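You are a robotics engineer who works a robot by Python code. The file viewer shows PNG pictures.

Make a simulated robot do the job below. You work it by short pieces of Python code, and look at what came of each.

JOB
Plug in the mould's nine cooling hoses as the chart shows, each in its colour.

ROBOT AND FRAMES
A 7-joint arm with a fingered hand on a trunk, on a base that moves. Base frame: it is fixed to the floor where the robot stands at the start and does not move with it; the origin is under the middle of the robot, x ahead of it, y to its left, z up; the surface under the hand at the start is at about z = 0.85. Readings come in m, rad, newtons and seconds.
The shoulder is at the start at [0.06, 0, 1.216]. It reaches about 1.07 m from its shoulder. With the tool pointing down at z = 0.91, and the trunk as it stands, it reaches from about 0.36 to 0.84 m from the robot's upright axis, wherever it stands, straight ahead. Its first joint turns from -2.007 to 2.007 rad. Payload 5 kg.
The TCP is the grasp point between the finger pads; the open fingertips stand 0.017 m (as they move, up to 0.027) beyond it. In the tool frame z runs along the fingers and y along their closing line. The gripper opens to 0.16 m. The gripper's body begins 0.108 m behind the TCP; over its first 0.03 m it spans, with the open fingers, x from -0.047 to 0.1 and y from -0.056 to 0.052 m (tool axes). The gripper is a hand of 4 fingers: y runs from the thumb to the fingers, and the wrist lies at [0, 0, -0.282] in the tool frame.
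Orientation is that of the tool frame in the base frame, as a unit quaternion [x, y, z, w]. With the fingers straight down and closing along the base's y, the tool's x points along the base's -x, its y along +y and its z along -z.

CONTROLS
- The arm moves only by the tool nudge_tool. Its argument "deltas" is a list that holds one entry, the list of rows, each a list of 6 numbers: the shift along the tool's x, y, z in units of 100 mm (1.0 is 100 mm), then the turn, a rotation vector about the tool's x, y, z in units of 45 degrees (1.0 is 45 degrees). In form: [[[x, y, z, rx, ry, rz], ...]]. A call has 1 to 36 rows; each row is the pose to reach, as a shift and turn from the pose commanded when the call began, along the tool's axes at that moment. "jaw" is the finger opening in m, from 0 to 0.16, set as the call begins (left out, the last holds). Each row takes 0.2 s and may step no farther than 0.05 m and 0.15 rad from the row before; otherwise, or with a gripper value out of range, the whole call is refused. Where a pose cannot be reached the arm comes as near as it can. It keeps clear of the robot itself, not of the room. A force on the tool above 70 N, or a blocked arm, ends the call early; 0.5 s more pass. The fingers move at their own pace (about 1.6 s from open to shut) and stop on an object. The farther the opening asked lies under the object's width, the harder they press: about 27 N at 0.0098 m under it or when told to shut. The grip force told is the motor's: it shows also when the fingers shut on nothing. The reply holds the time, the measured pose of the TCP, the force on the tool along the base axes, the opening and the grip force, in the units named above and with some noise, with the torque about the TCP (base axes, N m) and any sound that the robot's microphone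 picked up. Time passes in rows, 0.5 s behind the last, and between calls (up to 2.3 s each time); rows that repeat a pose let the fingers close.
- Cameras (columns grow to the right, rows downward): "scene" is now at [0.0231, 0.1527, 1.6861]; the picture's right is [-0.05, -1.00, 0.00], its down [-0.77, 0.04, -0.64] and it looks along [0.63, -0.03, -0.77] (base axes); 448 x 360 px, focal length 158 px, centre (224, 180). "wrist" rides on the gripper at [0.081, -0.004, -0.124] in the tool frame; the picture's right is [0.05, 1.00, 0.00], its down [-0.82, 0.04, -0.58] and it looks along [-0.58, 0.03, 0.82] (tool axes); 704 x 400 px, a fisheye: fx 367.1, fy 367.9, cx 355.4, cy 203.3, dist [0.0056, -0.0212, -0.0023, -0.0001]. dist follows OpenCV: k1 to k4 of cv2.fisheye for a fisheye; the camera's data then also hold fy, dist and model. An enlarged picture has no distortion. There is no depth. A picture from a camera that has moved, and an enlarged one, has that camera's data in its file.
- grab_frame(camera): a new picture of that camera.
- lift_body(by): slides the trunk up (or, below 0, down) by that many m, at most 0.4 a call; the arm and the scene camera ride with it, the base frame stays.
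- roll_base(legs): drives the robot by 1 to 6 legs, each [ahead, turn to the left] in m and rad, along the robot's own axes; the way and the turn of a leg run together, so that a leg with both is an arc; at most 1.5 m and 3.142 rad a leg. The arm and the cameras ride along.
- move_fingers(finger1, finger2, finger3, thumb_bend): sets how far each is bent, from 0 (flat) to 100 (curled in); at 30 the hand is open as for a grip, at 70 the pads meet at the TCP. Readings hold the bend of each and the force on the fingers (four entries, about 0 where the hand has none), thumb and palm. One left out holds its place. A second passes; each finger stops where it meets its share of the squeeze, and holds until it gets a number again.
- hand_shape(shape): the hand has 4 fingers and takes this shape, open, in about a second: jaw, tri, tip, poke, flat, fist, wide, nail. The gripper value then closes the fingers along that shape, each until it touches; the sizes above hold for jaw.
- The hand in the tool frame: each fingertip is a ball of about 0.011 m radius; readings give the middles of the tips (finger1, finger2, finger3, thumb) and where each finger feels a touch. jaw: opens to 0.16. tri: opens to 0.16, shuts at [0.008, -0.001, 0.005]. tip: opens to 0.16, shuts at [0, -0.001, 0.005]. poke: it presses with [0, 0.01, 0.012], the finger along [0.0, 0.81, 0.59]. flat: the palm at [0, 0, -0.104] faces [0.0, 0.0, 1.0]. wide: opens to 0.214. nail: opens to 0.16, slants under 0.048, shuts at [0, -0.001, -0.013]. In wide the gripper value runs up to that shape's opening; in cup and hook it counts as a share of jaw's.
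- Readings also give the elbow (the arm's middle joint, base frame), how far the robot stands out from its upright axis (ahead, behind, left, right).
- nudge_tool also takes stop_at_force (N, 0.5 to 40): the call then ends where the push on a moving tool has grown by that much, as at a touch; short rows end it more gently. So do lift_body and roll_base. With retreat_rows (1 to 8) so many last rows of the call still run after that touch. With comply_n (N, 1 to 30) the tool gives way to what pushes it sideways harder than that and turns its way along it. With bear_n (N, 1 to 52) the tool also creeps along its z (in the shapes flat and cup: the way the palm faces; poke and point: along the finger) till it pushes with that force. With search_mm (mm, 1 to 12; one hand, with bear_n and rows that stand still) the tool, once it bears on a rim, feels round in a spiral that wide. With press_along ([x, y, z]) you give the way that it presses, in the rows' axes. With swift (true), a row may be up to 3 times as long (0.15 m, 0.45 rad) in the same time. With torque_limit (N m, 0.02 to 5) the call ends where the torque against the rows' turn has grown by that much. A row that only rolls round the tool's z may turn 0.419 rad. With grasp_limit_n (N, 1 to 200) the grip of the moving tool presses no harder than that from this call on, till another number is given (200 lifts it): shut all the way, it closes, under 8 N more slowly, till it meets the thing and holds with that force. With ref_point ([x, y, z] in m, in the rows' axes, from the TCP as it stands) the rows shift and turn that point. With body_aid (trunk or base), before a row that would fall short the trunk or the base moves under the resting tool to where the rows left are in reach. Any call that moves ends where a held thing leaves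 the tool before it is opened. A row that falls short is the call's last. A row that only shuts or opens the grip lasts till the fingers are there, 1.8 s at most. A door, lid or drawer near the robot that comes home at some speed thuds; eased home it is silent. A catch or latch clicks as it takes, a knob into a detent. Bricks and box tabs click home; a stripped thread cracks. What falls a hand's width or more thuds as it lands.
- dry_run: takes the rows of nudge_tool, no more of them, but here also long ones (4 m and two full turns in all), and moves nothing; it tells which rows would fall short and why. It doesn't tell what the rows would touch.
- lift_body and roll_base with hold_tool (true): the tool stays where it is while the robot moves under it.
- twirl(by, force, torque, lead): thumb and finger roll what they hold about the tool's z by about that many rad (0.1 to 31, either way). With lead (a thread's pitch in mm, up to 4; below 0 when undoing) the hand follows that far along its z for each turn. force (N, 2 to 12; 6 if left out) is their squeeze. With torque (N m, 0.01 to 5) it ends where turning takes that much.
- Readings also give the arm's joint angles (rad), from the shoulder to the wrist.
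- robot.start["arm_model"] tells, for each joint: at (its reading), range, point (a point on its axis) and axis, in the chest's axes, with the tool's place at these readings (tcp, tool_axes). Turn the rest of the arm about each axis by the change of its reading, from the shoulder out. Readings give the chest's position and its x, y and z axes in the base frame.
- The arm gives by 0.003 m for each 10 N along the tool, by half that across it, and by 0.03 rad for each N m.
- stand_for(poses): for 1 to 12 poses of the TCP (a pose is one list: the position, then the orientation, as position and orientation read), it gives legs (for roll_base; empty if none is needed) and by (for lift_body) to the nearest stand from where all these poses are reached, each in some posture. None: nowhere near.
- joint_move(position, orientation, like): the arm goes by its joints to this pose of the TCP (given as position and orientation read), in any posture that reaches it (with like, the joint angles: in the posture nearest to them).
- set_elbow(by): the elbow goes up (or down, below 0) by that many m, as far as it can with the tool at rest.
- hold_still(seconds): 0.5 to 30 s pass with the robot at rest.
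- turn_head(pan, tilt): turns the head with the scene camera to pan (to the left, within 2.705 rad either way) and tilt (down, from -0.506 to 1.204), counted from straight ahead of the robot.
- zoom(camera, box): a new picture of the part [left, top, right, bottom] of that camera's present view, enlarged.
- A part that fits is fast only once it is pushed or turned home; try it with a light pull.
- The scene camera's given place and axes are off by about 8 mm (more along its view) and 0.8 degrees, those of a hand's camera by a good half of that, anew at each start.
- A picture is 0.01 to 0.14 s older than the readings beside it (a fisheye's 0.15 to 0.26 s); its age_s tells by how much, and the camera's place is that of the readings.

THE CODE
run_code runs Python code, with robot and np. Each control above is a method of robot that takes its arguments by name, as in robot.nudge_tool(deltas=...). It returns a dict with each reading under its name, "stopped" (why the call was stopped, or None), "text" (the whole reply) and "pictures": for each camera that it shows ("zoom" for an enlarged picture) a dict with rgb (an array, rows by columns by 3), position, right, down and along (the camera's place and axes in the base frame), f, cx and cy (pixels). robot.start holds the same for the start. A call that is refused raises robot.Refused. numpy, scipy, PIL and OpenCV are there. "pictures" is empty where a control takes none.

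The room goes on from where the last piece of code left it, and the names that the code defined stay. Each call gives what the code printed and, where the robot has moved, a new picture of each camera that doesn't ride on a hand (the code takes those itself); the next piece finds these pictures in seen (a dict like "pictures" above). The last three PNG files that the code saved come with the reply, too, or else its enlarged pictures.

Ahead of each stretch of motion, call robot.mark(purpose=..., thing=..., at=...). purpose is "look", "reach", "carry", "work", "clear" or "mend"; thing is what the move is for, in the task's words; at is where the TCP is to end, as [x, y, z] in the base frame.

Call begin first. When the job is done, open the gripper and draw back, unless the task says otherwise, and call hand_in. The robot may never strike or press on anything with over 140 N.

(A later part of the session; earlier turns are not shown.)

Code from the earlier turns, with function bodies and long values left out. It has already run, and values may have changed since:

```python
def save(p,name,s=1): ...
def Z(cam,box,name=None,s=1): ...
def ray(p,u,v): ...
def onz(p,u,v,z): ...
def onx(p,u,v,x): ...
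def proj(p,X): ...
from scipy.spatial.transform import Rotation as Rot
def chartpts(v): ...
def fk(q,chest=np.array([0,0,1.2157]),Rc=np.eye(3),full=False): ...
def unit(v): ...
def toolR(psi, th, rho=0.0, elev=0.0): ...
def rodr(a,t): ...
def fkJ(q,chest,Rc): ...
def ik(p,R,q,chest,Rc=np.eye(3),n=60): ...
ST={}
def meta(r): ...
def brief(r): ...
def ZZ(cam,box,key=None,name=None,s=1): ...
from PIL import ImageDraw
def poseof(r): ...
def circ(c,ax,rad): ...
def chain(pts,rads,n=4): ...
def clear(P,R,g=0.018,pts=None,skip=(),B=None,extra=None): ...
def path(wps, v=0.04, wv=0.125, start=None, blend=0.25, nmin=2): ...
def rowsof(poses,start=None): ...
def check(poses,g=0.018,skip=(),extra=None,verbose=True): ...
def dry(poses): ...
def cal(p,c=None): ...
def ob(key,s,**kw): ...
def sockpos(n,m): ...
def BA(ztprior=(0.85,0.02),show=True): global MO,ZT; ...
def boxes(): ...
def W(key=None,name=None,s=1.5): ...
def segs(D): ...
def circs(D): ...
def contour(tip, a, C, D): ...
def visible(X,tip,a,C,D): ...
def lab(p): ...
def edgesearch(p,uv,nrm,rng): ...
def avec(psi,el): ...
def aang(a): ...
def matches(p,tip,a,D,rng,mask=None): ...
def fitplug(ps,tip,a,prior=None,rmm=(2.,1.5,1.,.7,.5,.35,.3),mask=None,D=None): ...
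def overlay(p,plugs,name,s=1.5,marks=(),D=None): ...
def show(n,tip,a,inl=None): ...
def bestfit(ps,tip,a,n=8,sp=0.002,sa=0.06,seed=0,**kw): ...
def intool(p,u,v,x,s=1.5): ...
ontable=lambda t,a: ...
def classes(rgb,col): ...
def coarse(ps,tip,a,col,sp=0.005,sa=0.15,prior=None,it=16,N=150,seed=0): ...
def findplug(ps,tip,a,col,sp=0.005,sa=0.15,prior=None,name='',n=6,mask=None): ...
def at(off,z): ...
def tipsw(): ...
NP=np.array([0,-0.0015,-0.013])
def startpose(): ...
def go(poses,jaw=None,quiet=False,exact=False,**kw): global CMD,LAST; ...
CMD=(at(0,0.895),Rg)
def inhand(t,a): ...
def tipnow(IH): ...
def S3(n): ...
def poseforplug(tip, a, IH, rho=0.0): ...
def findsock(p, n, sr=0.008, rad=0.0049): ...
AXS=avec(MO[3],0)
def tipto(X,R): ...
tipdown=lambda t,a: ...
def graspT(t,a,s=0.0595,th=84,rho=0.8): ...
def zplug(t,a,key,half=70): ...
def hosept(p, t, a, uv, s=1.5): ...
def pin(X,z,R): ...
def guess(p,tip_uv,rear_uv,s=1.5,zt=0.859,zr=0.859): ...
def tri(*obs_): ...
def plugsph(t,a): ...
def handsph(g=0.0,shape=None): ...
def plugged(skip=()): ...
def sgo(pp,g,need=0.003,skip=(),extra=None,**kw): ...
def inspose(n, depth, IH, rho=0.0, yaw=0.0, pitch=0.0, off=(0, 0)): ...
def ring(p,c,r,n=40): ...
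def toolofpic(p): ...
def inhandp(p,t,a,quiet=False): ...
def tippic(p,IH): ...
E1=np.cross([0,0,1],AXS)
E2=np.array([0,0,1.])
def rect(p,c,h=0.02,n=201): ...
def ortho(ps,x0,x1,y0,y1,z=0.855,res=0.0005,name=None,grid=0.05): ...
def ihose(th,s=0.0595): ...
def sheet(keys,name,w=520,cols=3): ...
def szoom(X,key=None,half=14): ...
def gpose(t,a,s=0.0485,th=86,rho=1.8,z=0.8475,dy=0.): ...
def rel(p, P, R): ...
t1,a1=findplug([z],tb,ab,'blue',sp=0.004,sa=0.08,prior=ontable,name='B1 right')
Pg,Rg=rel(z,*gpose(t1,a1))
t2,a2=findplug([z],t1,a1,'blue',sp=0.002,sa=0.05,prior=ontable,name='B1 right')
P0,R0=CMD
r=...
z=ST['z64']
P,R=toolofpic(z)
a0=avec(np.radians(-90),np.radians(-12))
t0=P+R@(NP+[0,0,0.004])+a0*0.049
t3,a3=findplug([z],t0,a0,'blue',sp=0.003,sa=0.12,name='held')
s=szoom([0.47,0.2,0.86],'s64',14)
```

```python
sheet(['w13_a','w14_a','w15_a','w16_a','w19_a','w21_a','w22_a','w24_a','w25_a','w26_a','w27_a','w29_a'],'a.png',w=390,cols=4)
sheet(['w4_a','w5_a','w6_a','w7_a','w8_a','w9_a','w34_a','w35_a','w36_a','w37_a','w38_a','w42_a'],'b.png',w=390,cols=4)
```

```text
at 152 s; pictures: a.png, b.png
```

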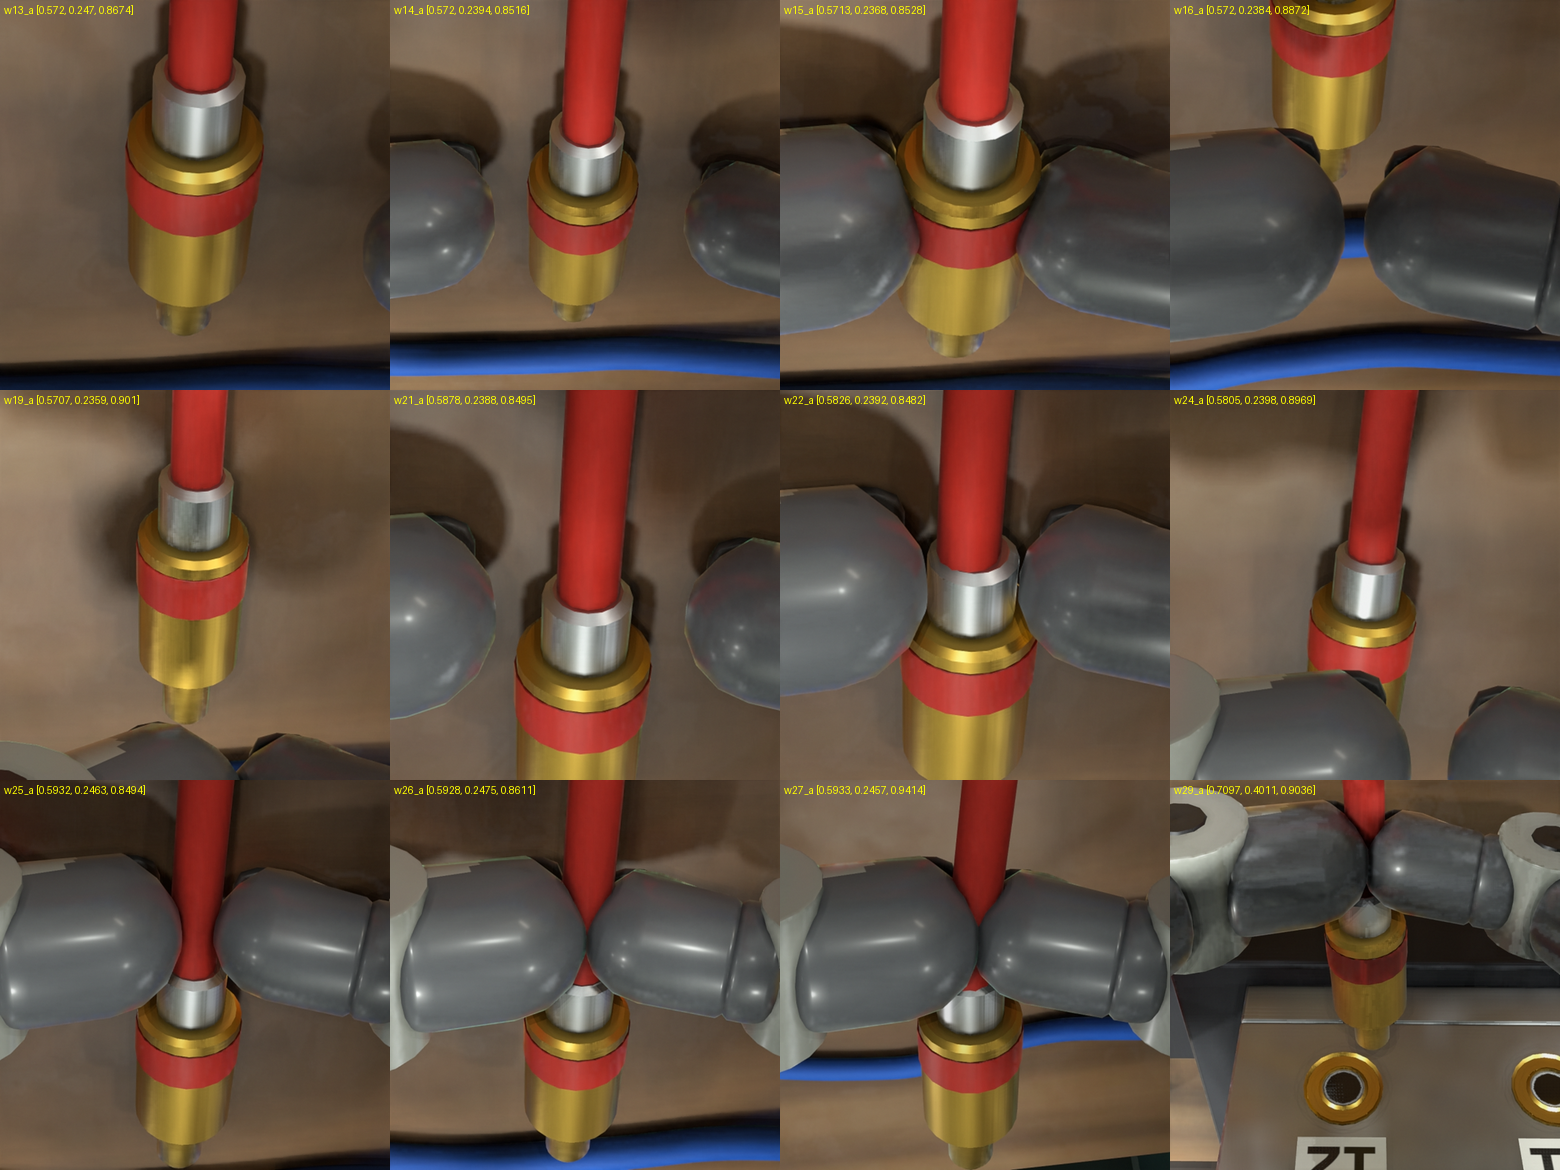

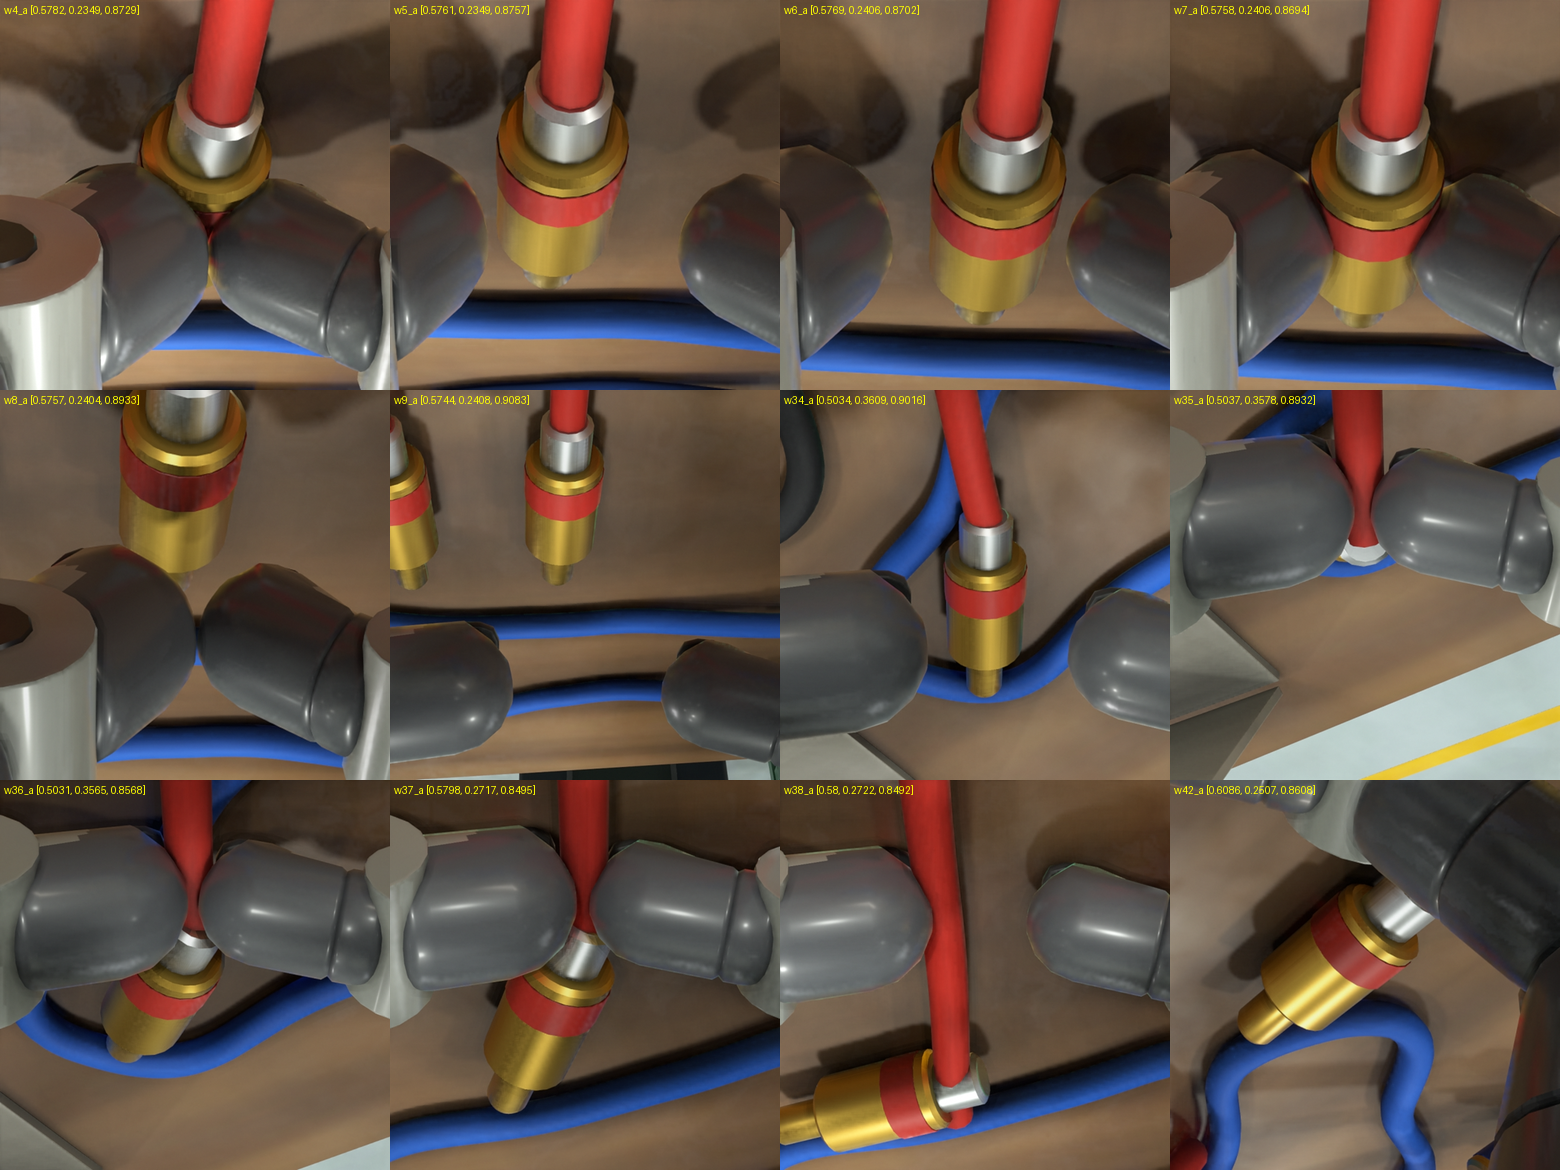

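```python
print(proj(cal(ST['z64']),t2-a2*0.046), proj(cal(ST['z64']),t3-a3*0.046))
LAST=robot.hold_still(seconds=0.5); brief(LAST); tipsw()
z=ZZ('wrist',[280,130,430,310],'z65')
sheet(['z64','z65'],'o.png',w=600,cols=2)
```

```text
[[356.1663 172.6274]] [[337.9787 250.6087]]
t 152.5 pos [0.4687, 0.1825, 0.8633] F [0.1, 0.7, -0.2] T [0.03, 0.01, 0.01] gap 0.0083 gf 0.1 q [0.386, 0.583, 0.244, 2.374, -0.981, 0.288, 0.642] stopped None
  > mean force: [0.33, -0.08, -0.25]
[[0.0297, 0.1237, -0.0151], [0.0003, 0.0146, -0.0116], [-0.0302, 0.1246, -0.015], [-0.0003, -0.0175, -0.0138]] [0.0, 0.0, 0.0, 0.1, 0.0, 0.1] z [0.8801, 0.8753, 0.884, 0.8766]
at 152 s; pictures: scene, o.png
```

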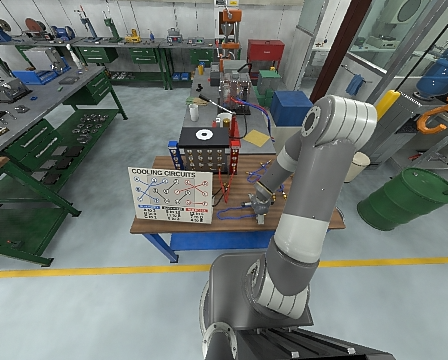

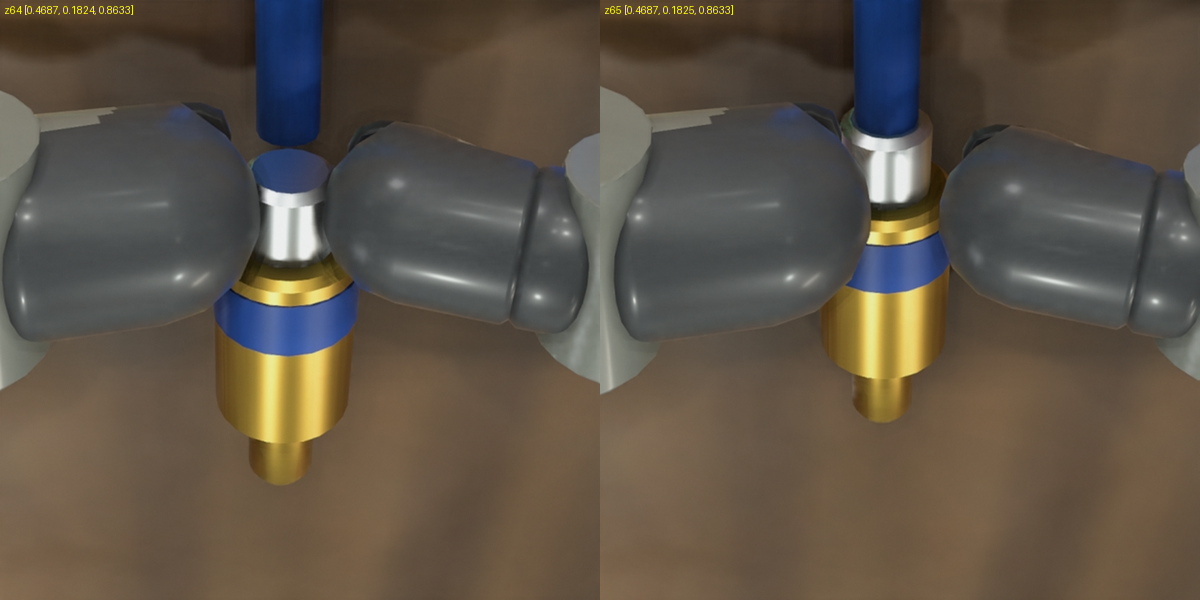

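```python
MISH=['blue plug slid out of light pinch from 1 cm (B1)']
t4,a4=findplug([z],t1,a1,'blue',sp=0.004,sa=0.1,prior=ontable,name='B1 right')
Pg,Rg=rel(z,*gpose(t4,a4,0.0595,84,1.4,0.8478))
robot.mark(purpose='mend',thing='blue hose, grip behind the plug (for socket 9)',at=[float(x) for x in Pg])
Pm=Pg+[0,0,0.012]
r=go([(Pm,Rg),(Pm,Rg),(Pg+[0,0,0.005],Rg),(Pg,Rg)],jaw=0.017,exact=True); tipsw()
z=ZZ('wrist',[280,130,430,310],'z66')
t5,a5=findplug([z],t4,a4,'blue',sp=0.002,sa=0.05,prior=ontable,name='B1 right'); inhandp(z,t5,a5)
overlay(z,[(t5,a5)],'o.png',1)
```

```text
B1 right tip [0.4652 0.1323 0.8578] psi -88.2 el 0.2 inl (70, 396)
t 153.6 pos [0.4665, 0.1905, 0.8483] F [-0.5, 0.1, 4.5] T [0.0, 0.03, 0.02] gap 0.0167 gf 0.0 q [0.271, 0.625, 0.176, 2.367, -1.103, 0.272, 0.799] stopped None
  > touch: [-, [0.0054, 0.0116, -0.001], -, [0.0055, -0.0137, -0.0016]]
  > joints allow a turn about the tool's z of: [4.538, -4.014]
  err mm [-1.4  0.1  0.7] deg 0.39
[[0.0297, 0.1237, -0.0151], [0.0001, 0.0186, -0.0119], [-0.0302, 0.1246, -0.015], [0.0002, -0.0204, -0.0158]] [0.0, 0.6, 0.1, 0.0, 3.3, 0.0] z [0.8625, 0.8605, 0.8686, 0.8636]
B1 right tip [0.4669 0.1325 0.8589] psi -87.9 el 0.3 inl (114, 589)
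  in hand: s 0.0595 off [ 0.0003 -0.0003  0.0033] theta 84.2 yaw 0.3 tip [-0.0589 -0.0015 -0.0038]
at 154 s; pictures: scene, o.png
```

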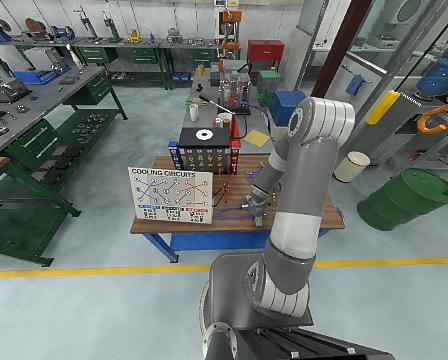

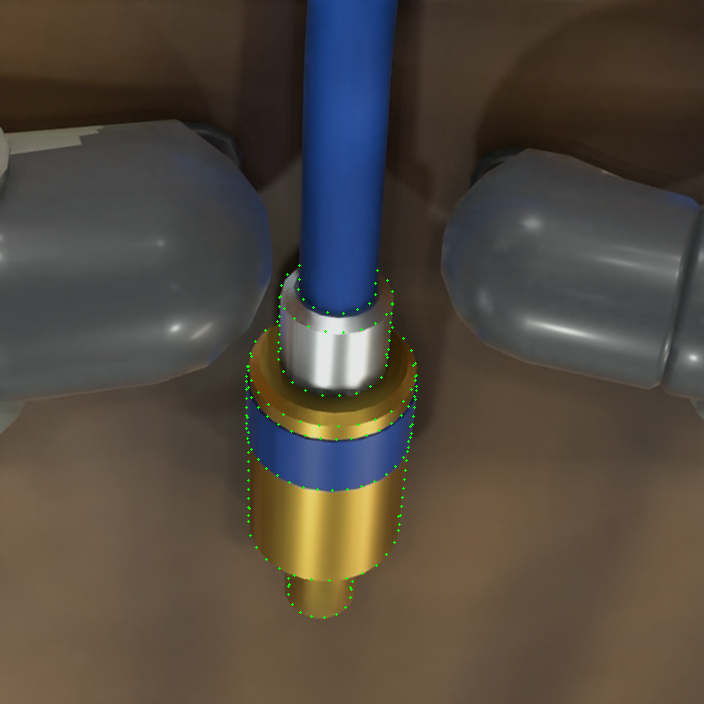

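```python
P0,R0=CMD
r=go([(P0+[0,0,0.0005],R0)]*3,jaw=0.0,exact=True); tipsw()
for i in range(3):
    if LAST['grasp_force']>=16: break
    r=go([(P0+[0,0,0.0005],R0)]*2,exact=True); tipsw()
z=ZZ('wrist',[280,130,430,310],'z67')
robot.mark(purpose='carry',thing='blue hose plug to socket 9',at=[0.745,0.576,0.905])
r=go([(P0+[0,0,h],R0) for h in(0.005,0.012,0.022,0.034,0.042)],exact=True); tipsw()
z=ZZ('wrist',[280,130,430,310],'z68')
sheet(['z67','z68'],'o.png',w=600,cols=2)
```

```text
t 154.7 pos [0.4676, 0.1895, 0.8495] F [0.6, -1.1, 0.9] T [0.02, 0.01, 0.01] gap 0.0035 gf 24.6 q [0.276, 0.623, 0.178, 2.367, -1.101, 0.274, 0.796] stopped None
  > mean force: [-0.01, -0.01, 3.83]
  > touch: [-, [-0.0072, 0.0052, -0.0095], -, [0.0042, -0.0067, -0.0041]]
  > joints allow a turn about the tool's z of: [4.538, -4.014]
  err mm [-0.3 -0.9  1.4] deg 0.38
[[0.0302, 0.1235, -0.0142], [-0.0003, 0.011, -0.0118], [-0.0312, 0.1244, -0.0142], [-0.0006, -0.0149, -0.0143]] [0.0, 0.4, 0.0, 0.0, 2.2, 0.0] z [0.863, 0.8615, 0.8692, 0.8635]
t 156.4 pos [0.4673, 0.19, 0.8897] F [0.6, 0.2, -1.3] T [0.02, 0.03, -0.01] gap 0.0 gf 26.7 q [0.41, 0.515, 0.323, 2.393, -0.984, 0.386, 0.6] stopped None
  > touch: [-, [-0.0067, 0.0039, -0.0099], -, [-0.0081, -0.0063, -0.0099]]
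  > joints allow a turn about the tool's z of: [4.538, -3.84]
  err mm [-0.6 -0.4  0.1] deg 0.20
[[0.0302, 0.0948, 0.004], [0.0004, 0.0088, -0.0116], [-0.0294, 0.0957, 0.0043], [0.0008, -0.014, -0.0145]] [0.0, 1.3, 0.0, 0.1, 1.7, 0.0] z [0.885, 0.9014, 0.8909, 0.9037]
at 156 s; pictures: scene, o.png
```

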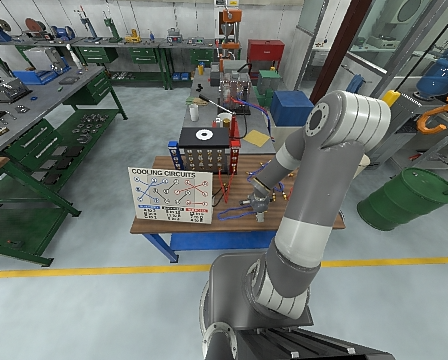

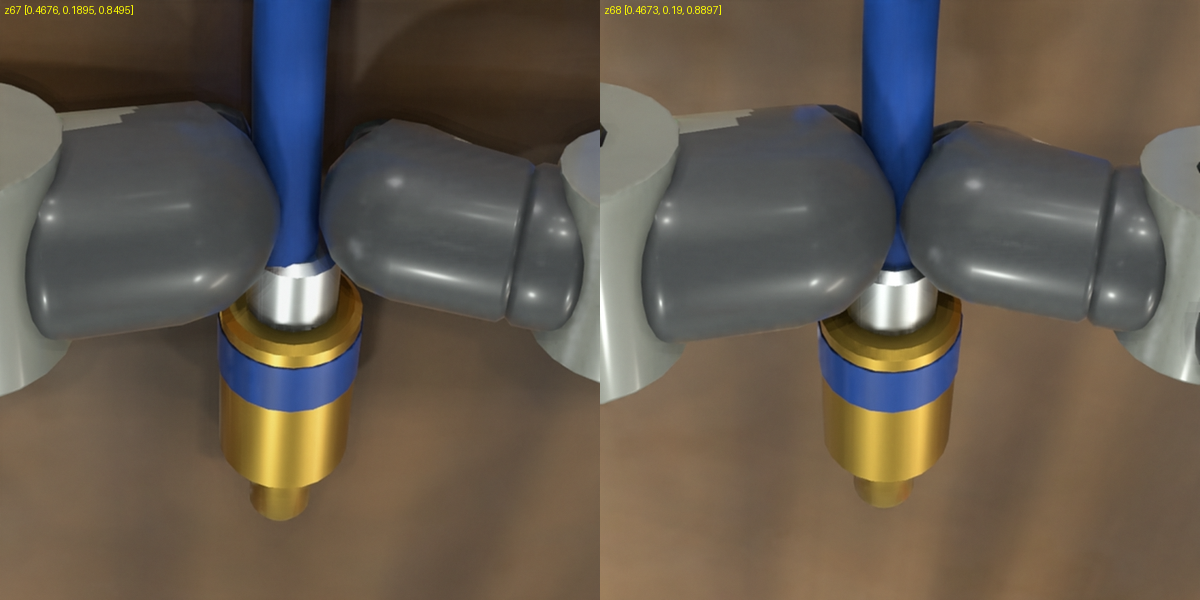

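```python
P,R=toolofpic(z); a0=R@ihose(84)[1]; t0=P+R@ihose(84)[0]
t6,a6=findplug([z],t0,a0,'blue',sp=0.003,sa=0.08,name='held'); IH=inhandp(z,t6,a6)
P0,R0=CMD
wps=[(np.array([0.50,0.17,1.00]),toolR(-70,84,0,5)),(np.array([0.62,0.18,1.20]),toolR(-25,84,0,25)),(np.array([0.72,0.24,1.36]),toolR(10,84,0,45))]
pp=path(wps,v=0.04)
check(pp,0.004,extra=plugged()); dry(pp)
pp2=path([(np.array([0.76,0.78,1.36]),toolR(25,84,0,45))],start=pp[-1]); check(pp+pp2,0.004)
```

```text
held tip [0.4687 0.1327 0.8966] psi -86.6 el -3.6 inl (81, 410)
  in hand: s 0.0594 off [0.0005 0.0002 0.0026] theta 80.4 yaw 1.3 tip [-0.0581  0.     -0.0004]
17 rows; ik err 0.0000 q [ 0.54 -0.07  0.39  1.91  0.43  0.57 -2.43] 
  clear: [(0.0405, ('f1', 'table'), 0), (0.0476, ('f3', 'table'), 0), (0.0579, ('th', 'table'), 0), (0.059, ('f2', 'table'), 0), (0.1381, ('f3', 'postR'), 8), (0.1419, ('f1', 'pF'), 1)]
dry: every row is in reach
fingertips at the last pose, as now bent (base frame): [[0.689, 0.331, 1.334], [0.71, 0.247, 1.368], [0.726, 0.338, 1.381], [0.712, 0.224, 1.369]]
33 rows; ik err 0.0001 q [-0.41  0.61  0.62  1.09 -1.16  0.93 -1.05] 
  clear: [(0.0405, ('f1', 'table'), 0), (0.0476, ('f3', 'table'), 0), (0.0579, ('th', 'table'), 0), (0.059, ('f2', 'table'), 0), (0.1381, ('f3', 'postR'), 8), (0.1448, ('cam', 'chart'), 0)]
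at 156 s; pictures: scene
```

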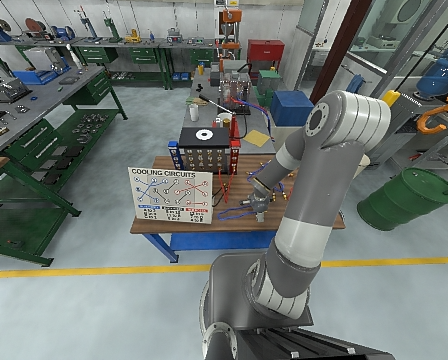

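```python
r=go(pp,exact=True); tipsw()
w=W('w69','w69.png',1.3)
s=ZZ('scene',[170,80,330,230],'s69','s69.png',2)
```

```text
t 160.3 pos [0.7175, 0.2401, 1.3604] F [0.1, 1.1, -1.5] T [0.01, -0.04, -0.03] gap 0.0 gf 26.9 q [0.44, -0.073, 0.29, 1.915, 0.419, 0.574, -2.419] stopped None
  > touch: [-, [-0.0071, 0.004, -0.0108], -, [-0.0077, -0.0056, -0.0115]]
  > joints allow a turn about the tool's z of: [5.76, -0.524]
  err mm [-2.5  0.1  0.4] deg 0.29
[[0.0293, 0.0936, 0.0043], [0.0004, 0.0088, -0.0116], [-0.0298, 0.0936, 0.0041], [-0.0001, -0.0131, -0.0139]] [0.1, 2.0, 0.0, 0.0, 3.2, 0.1] z [1.3347, 1.3674, 1.3807, 1.3693]
at 161 s; pictures: scene, w69.png, s69.png
```

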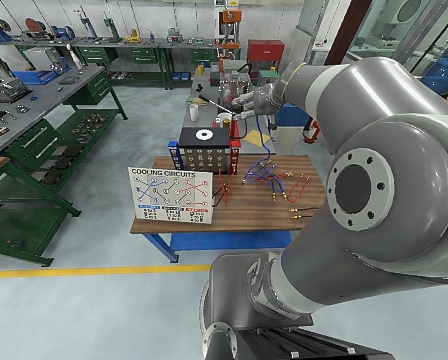

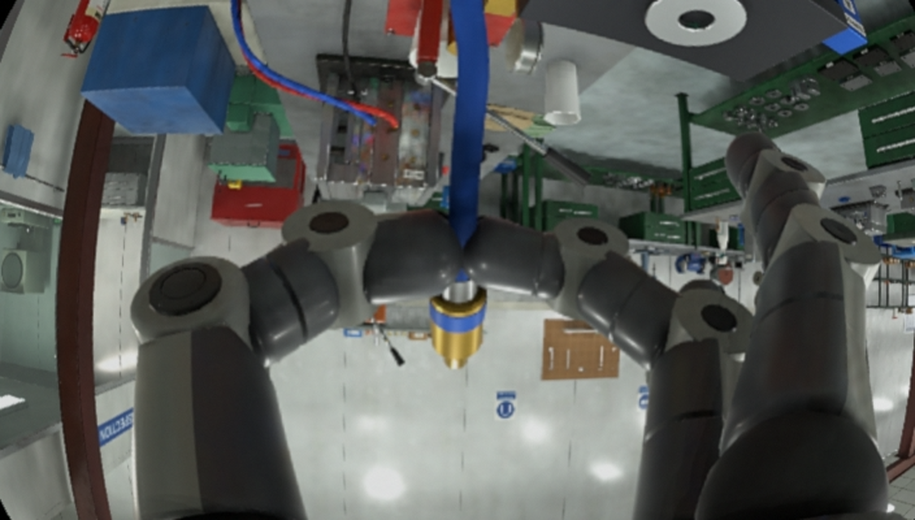

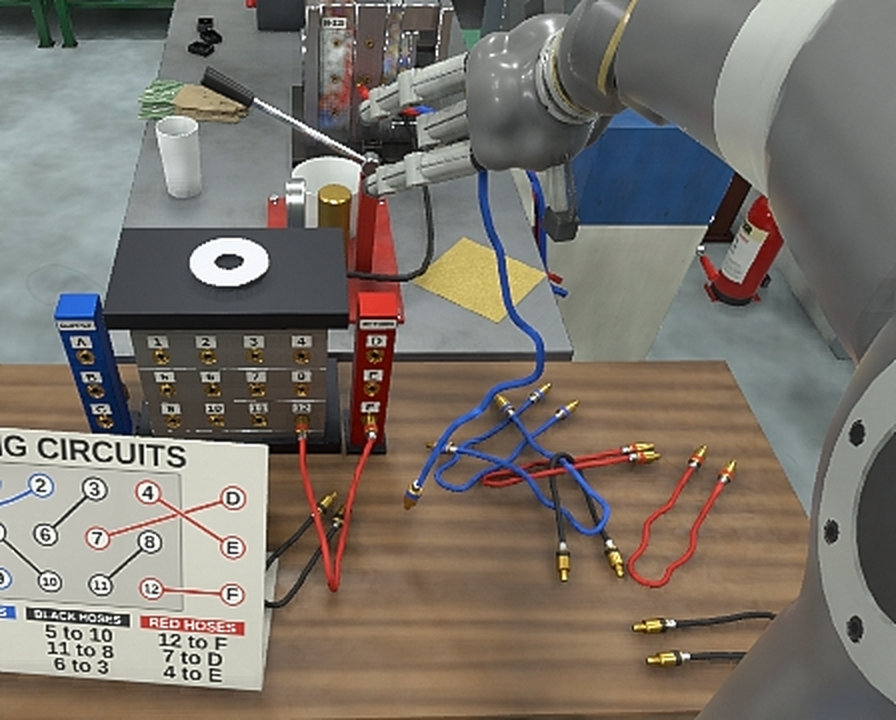

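```python
u,v=170+410/896*160,80+498/720*150
p=ST['s69']; o,d=ray(cal(p),410/2,498/2)
for zz in(0.86,0.89,0.92,0.95,1.0): print(zz,o+d*(zz-o[2])/d[2])
s=szoom(o+d*(0.92-o[2])/d[2],'s70',9)
best=[]
for zz in(0.88,0.92,0.96,1.0):
    c=o+d*(zz-o[2])/d[2]
    t,a=findplug([s],c+[0,0,-0.025],np.array([0.01,0.1,-1.]),'blue',sp=0.01,sa=0.25,name='free %.2f'%zz); best.append((t,a))
overlay(s,best[1:2],'o.png',2)
```

```text
0.86 [0.694  0.2466 0.86  ]
0.89 [0.6713 0.2524 0.89  ]
0.92 [0.6487 0.2581 0.92  ]
0.95 [0.626  0.2639 0.95  ]
1.0 [0.5882 0.2735 1.    ]
free 0.88 tip [0.6611 0.2645 0.8946] psi 83.3 el -79.7 inl (107, 484)
free 0.92 tip [0.6611 0.2645 0.8946] psi 83.3 el -79.7 inl (107, 438)
free 0.96 tip [0.6611 0.2645 0.8945] psi 83.5 el -79.7 inl (107, 394)
free 1.00 tip [0.6611 0.2645 0.8945] psi 83.5 el -79.7 inl (107, 352)
at 164 s; pictures: o.png
```

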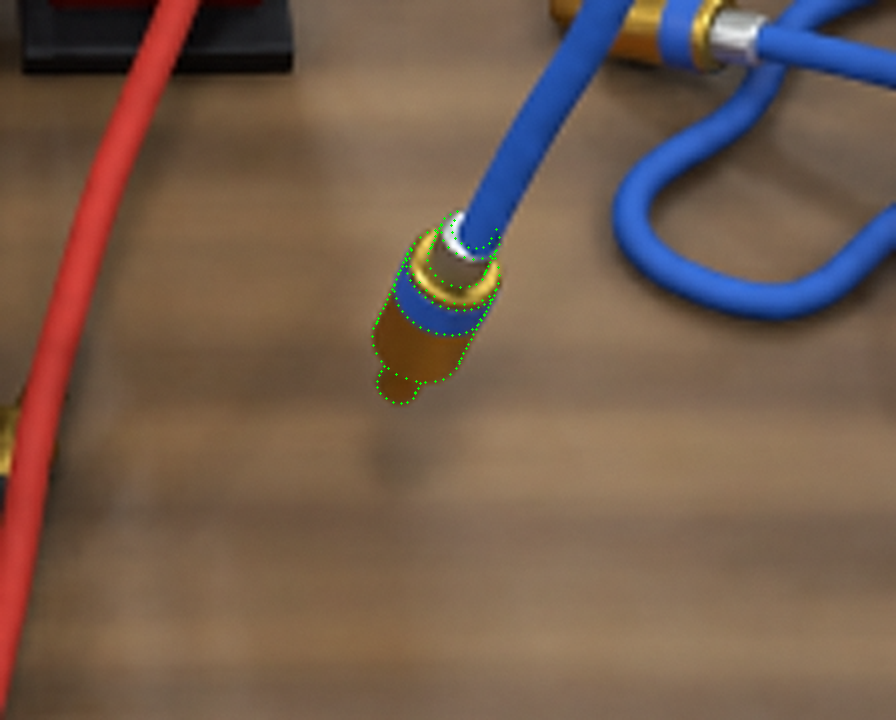

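```python
wps=[(np.array([0.735,0.27,1.415]),toolR(12,84,0,47)),(np.array([0.765,0.62,1.415]),toolR(27,84,0,47)),(np.array([0.815,0.78,1.385]),toolR(35,84,0,47))]
pp=path(wps,v=0.03)
check(pp,0.004,extra=plugged()); dry(pp)
```

```text
22 rows; ik err 0.0002 q [-0.4   0.71  0.52  0.86 -0.78  0.86 -1.51] 
  clear: [(0.2493, ('f1', 'top'), 0), (0.2592, ('f1', 'postR'), 0), (0.2669, ('f1', 'chart'), 0), (0.2676, ('f1', 'mould'), 0), (0.275, ('cam', 'chart'), 21), (0.2838, ('f3', 'top'), 0)]
dry: every row is in reach
fingertips at the last pose, as now bent (base frame): [[0.752, 0.848, 1.36], [0.805, 0.782, 1.394], [0.782, 0.869, 1.408], [0.816, 0.763, 1.395]]
at 167 s; pictures: scene
```

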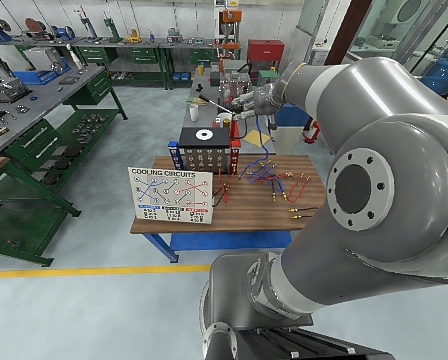

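```python
pp=path(wps+[(np.array([0.815,0.78,1.33]),toolR(35,84,0,45))],v=0.03)
r=go(pp,exact=True); tipsw()
w=W('w71','w71.png',1.3)
s=ZZ('scene',[110,80,260,220],'s71','s71.png',2)
```

```text
t 174.1 pos [0.8142, 0.7798, 1.3292] F [-0.4, -0.5, -0.9] T [0.01, -0.05, 0.01] gap 0.0 gf 27.0 q [-0.375, 0.707, 0.525, 0.988, -0.794, 0.757, -1.424] stopped None
  > touch: [-, [-0.0076, 0.0033, -0.0107], -, [-0.0077, -0.0057, -0.011]]
  > joints allow a turn about the tool's z of: [5.236, -1.571]
  err mm [-0.8 -0.2 -0.8] deg 0.30
[[0.0293, 0.0936, 0.0043], [0.0004, 0.0088, -0.0116], [-0.0298, 0.0936, 0.0041], [-0.0001, -0.0131, -0.0139]] [0.0, 1.7, 0.1, 0.0, 3.1, 0.0] z [1.3036, 1.3361, 1.3499, 1.338]
at 175 s; pictures: scene, w71.png, s71.png
```

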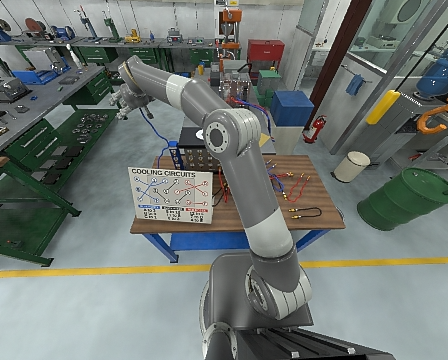

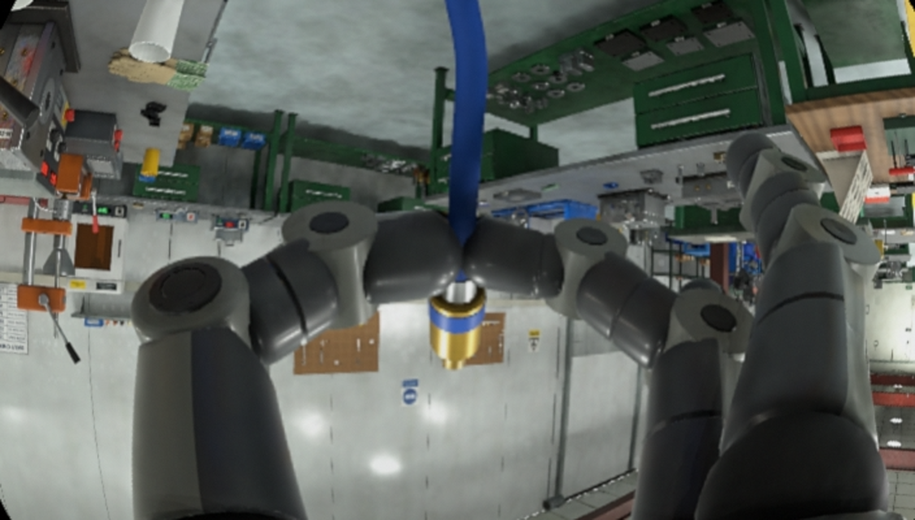

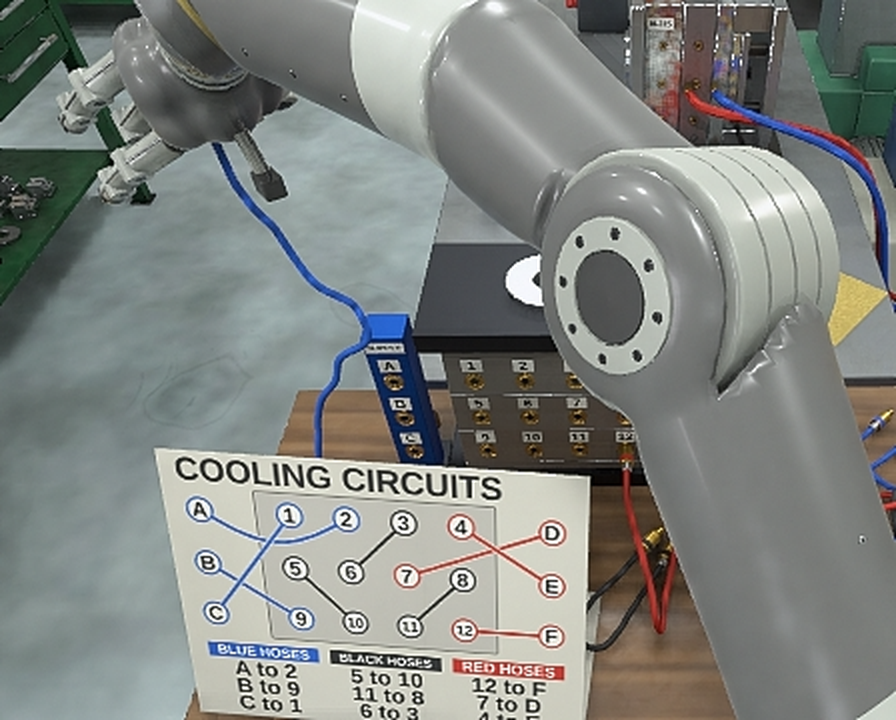

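```python
P9,R9=inspose('9',-0.018,IH,3,1)
wps=[(np.array([0.785,0.765,1.20]),toolR(45,84,0,26)),(np.array([0.76,0.73,1.05]),toolR(40,84,0,8)),(np.array([0.715,0.62,0.955]),toolR(12,84,0,2)),(P9,R9)]
pp=path(wps,v=0.03)
r=sgo(pp,0.004,need=0.008,exact=True)
if r:
    tipsw(); w=W('w72','w72.png',1.3); z=ZZ('wrist',[280,150,430,330],'z72','z72.png')
    s=ZZ('scene',[110,110,260,230],'s72','s72.png',1.5)
```

```text
19 rows; ik err 0.0002 q [-0.27  0.95  0.34  1.39 -0.69  0.82 -0.96] 
  clear: [(-0.0041, ('th', 'postL'), 9), (0.0004, ('th', 'top'), 11), (0.0189, ('cam', 'chart'), 14), (0.0204, ('palm', 'top'), 13), (0.0226, ('th', 'mould'), 12), (0.0352, ('palm', 'postL'), 12)]
NOT RUN
at 175 s; pictures: none, as the robot has not moved
```

```python
wps=[(np.array([0.775,0.775,1.20]),toolR(45,84,0,24)),(np.array([0.735,0.745,1.06]),toolR(38,84,0,6)),(np.array([0.715,0.62,0.955]),toolR(12,84,0,0)),(P9,R9)]
pp=path(wps,v=0.03)
r=sgo(pp,0.004,need=0.008,exact=True)
if r:
    tipsw(); w=W('w72','w72.png',1.3); z=ZZ('wrist',[280,150,430,330],'z72','z72.png')
    s=ZZ('scene',[110,110,260,230],'s72','s72.png',1.5)
```

```text
19 rows; ik err 0.0000 q [-0.27  0.95  0.34  1.39 -0.69  0.82 -0.96] 
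  clear: [(0.0126, ('cam', 'chart'), 13), (0.0206, ('th', 'postL'), 9), (0.021, ('th', 'top'), 11), (0.0261, ('palm', 'top'), 13), (0.0272, ('f1', 'gusL'), 11), (0.0359, ('f3', 'postL'), 18)]
t 181.7 pos [0.7189, 0.5765, 0.9041] F [-0.9, 0.7, -0.2] T [0.0, -0.03, 0.0] gap 0.0 gf 26.8 q [-0.276, 0.949, 0.335, 1.401, -0.693, 0.812, -0.96] stopped None
  > touch: [-, [-0.0066, 0.0029, -0.0106], -, [-0.008, -0.0062, -0.0102]]
  > joints allow a turn about the tool's z of: [5.236, -2.269]
  err mm [-1.3 -0.4  0.4] deg 0.16
[[0.0293, 0.0936, 0.0043], [-0.0006, 0.008, -0.0122], [-0.0298, 0.0936, 0.0041], [-0.0001, -0.0131, -0.0139]] [0.0, 1.6, 0.1, 0.0, 3.1, 0.0] z [0.8997, 0.9166, 0.9098, 0.9171]
at 182 s; pictures: scene, w72.png, z72.png, s72.png
```

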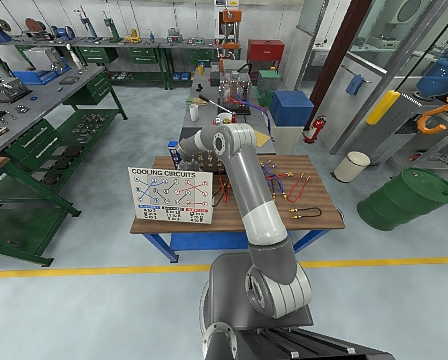

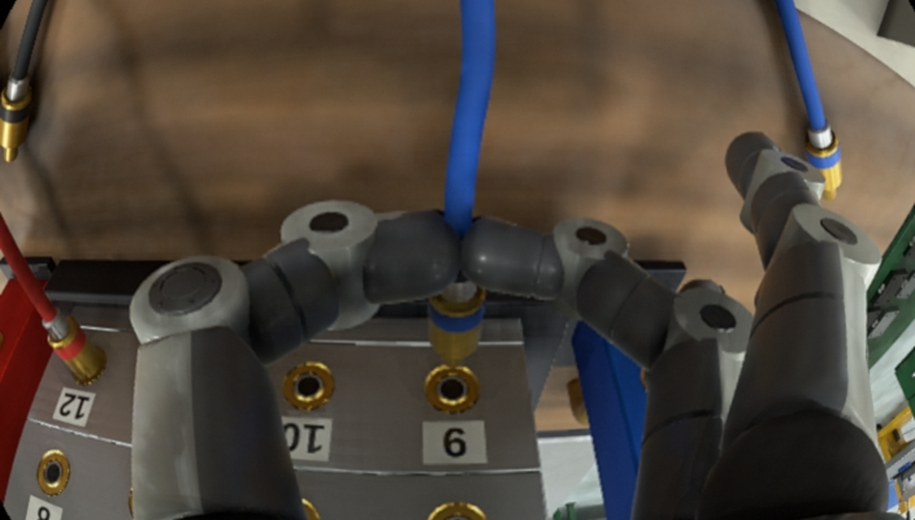

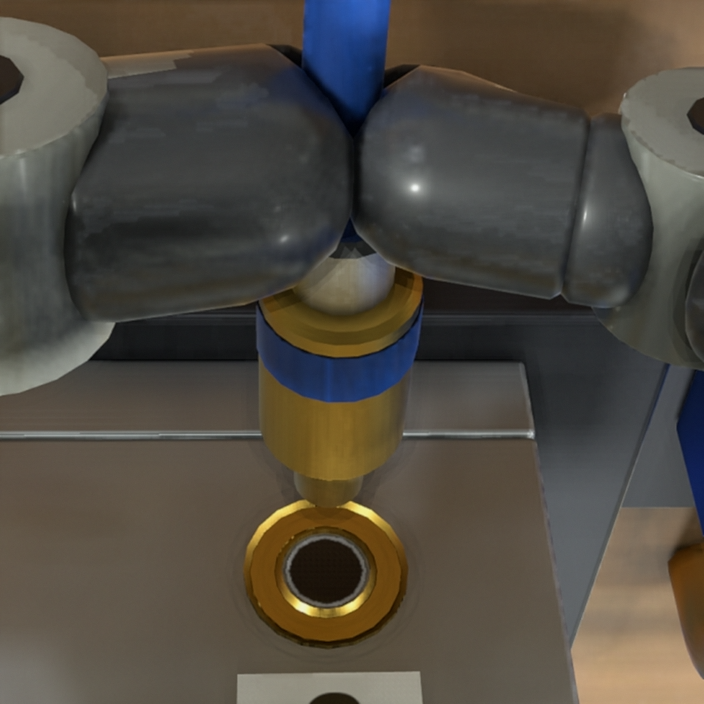

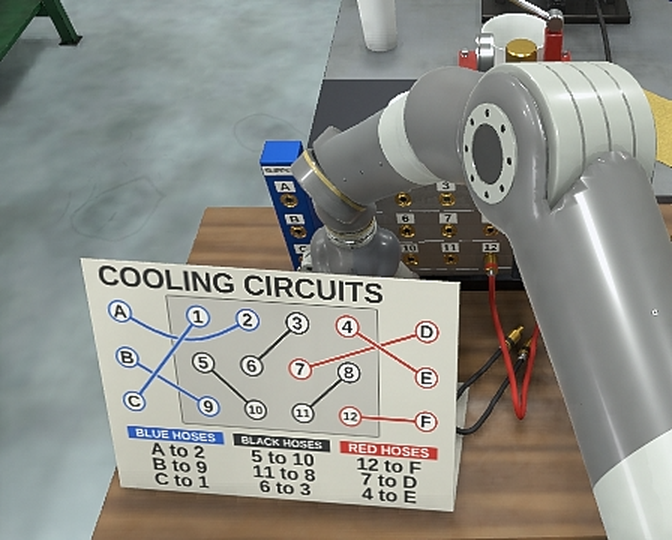

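```python
def measure(n,col,IH,z,sp=0.001,sa=0.03):
    t,a=tippic(z,IH); out=[]
    for sd in range(2): out.append(bestfit([z],t,a,n=7,sp=sp,sa=sa,seed=sd,rmm=(1.2,.8,.5,.35,.3,.25)))
    t,a,inl=max(out,key=lambda o:o[2]); show('held',t,a,inl); ih=inhandp(z,t,a)
    uv,c0,r0,sc=findsock(z,n); h=S3(n)+c0[0]*E1+c0[1]*E2
    print('  hole off',np.round(c0*1000,1),'r %.1f sc %.2f'%(r0*1000,sc),' tip-hole mm',np.round((t-h)*1000,1))
    im=overlay(z,[(t,a)],None,1,marks=[h]); d=ImageDraw.Draw(im)
    for u,v in ring(z,h,r0): d.ellipse([u-1,v-1,u+1,v+1],fill='cyan')
    im.save('o.png'); return t,a,h,ih
def pushrows(t,a,h,want=None,depth=0.020,lift=0.0015,straight=True):
    # rows from CMD: tip onto the hole's axis, plug along `want` (default: the socket's axis), then in
    want=AXS if want is None else unit(want); P0,R0=CMD; Pp,Rp=toolofpic(ZLAST); tc=P0+(t-Pp)
    ax=np.cross(a,want); Q=Rot.from_rotvec(unit(ax)*np.arcsin(min(1,np.linalg.norm(ax)))).as_matrix() if np.linalg.norm(ax)>1e-6 else np.eye(3)
    d0=(t-h)@AXS; lat=(h-t)+AXS*d0; R1=Q@R0; Pa=tc+lat+Q@(P0-tc)
    ds=[x for x in(-0.012,-0.007) if x>d0+0.003]+[-0.004,-0.001,0.002,0.005,0.008,0.011,0.014,0.017]+[x for x in(0.0195,0.022,0.0245) if x<=depth+1e-6]
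    rows=[]
    for i,x in enumerate(ds):
        f=min(1,(i+1)/max(1,len([y for y in ds if y<=-0.007])))
        Ri=Rot.from_rotvec(f*Rot.from_matrix(Q).as_rotvec()).as_matrix()
        P=tc+lat*f+Ri@(P0-tc)+AXS*(x-d0); 
        P=P+np.array([0,0,lift])*np.clip((x-0.006)/0.012,0,1)
        if straight: P=P+(want-AXS)*0.046*np.clip((x-0.004)/0.008,0,1)
        rows.append((P,Ri@R0))
    return rows
ZLAST=z
t,a,h,IH=measure('9','blue',IH,z)
pp=pushrows(t,a,h,depth=0.022); check(pp,0.004,extra=plugged())
```

```text
held tip [0.7757 0.5743 0.9136] psi 0.5 el -1.4 inl 76
  in hand: s 0.0594 off [0.0004 0.0003 0.0019] theta 78.9 yaw 0.8 tip [-0.0579 -0.0004  0.0004]
  hole off [-1.4  1.1] r 5.0 sc 0.79  tip-hole mm [-19.8  -0.2  -1.3]
12 rows; ik err 0.0001 q [-0.28  1.03  0.33  1.24 -0.7   0.88 -1.02] 
  clear: [(-0.0072, ('f3', 'postL'), 11), (0.0062, ('palm', 'mould'), 11), (0.0097, ('f3', 'mould'), 11), (0.0122, ('palm', 'top'), 11), (0.0226, ('wr', 'top'), 11), (0.0242, ('th', 'mould'), 11)]
at 182 s; pictures: o.png
```

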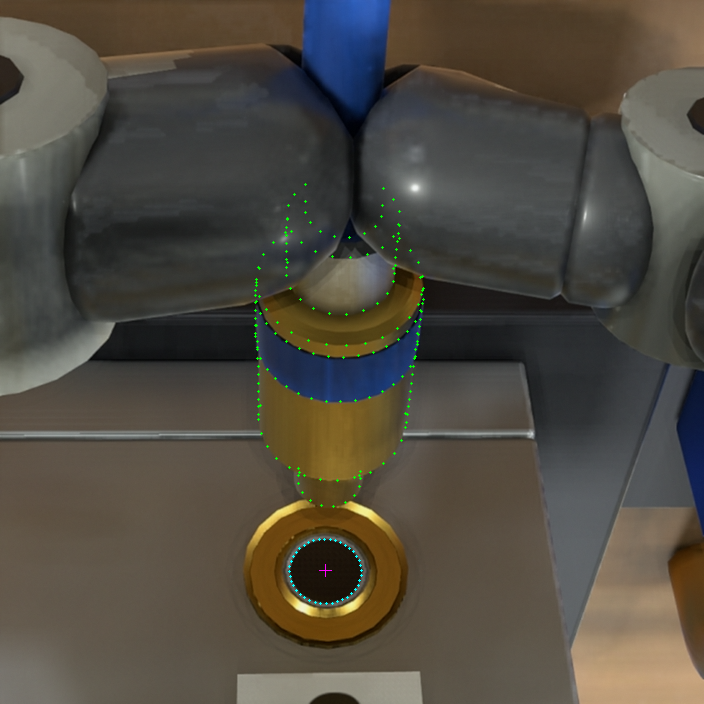

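```python
pp=pushrows(t,a,h,want=avec(np.radians(1.2),0),depth=0.022)
robot.mark(purpose='work',thing='push blue plug into socket 9',at=[float(x) for x in pp[-3][0]])
r=go(pp,exact=True,stop_at_force=28); tipsw()
z=ZZ('wrist',[280,150,430,330],'z73','z73.png')
```

```text
t 184.5 pos [0.7527, 0.5786, 0.9038] F [-17.1, -1.5, 0.6] T [0.02, -0.21, -0.06] gap 0.0 gf 26.7 q [-0.274, 1.014, 0.333, 1.272, -0.702, 0.86, -1.025] stopped None
  > touch: [-, [-0.0067, 0.0022, -0.0113], -, [-0.007, -0.0072, -0.0101]]
  > joints allow a turn about the tool's z of: [5.061, -2.094]
  > heard: snap
  err mm [-9.6  1.2 -1.3] deg 0.47
[[0.0293, 0.0936, 0.0043], [-0.0006, 0.008, -0.0122], [-0.0298, 0.0936, 0.0041], [-0.0001, -0.0131, -0.0139]] [0.0, 3.8, 0.0, 0.0, 10.4, 0.1] z [0.8989, 0.9163, 0.91, 0.9168]
at 185 s; pictures: scene, z73.png
```

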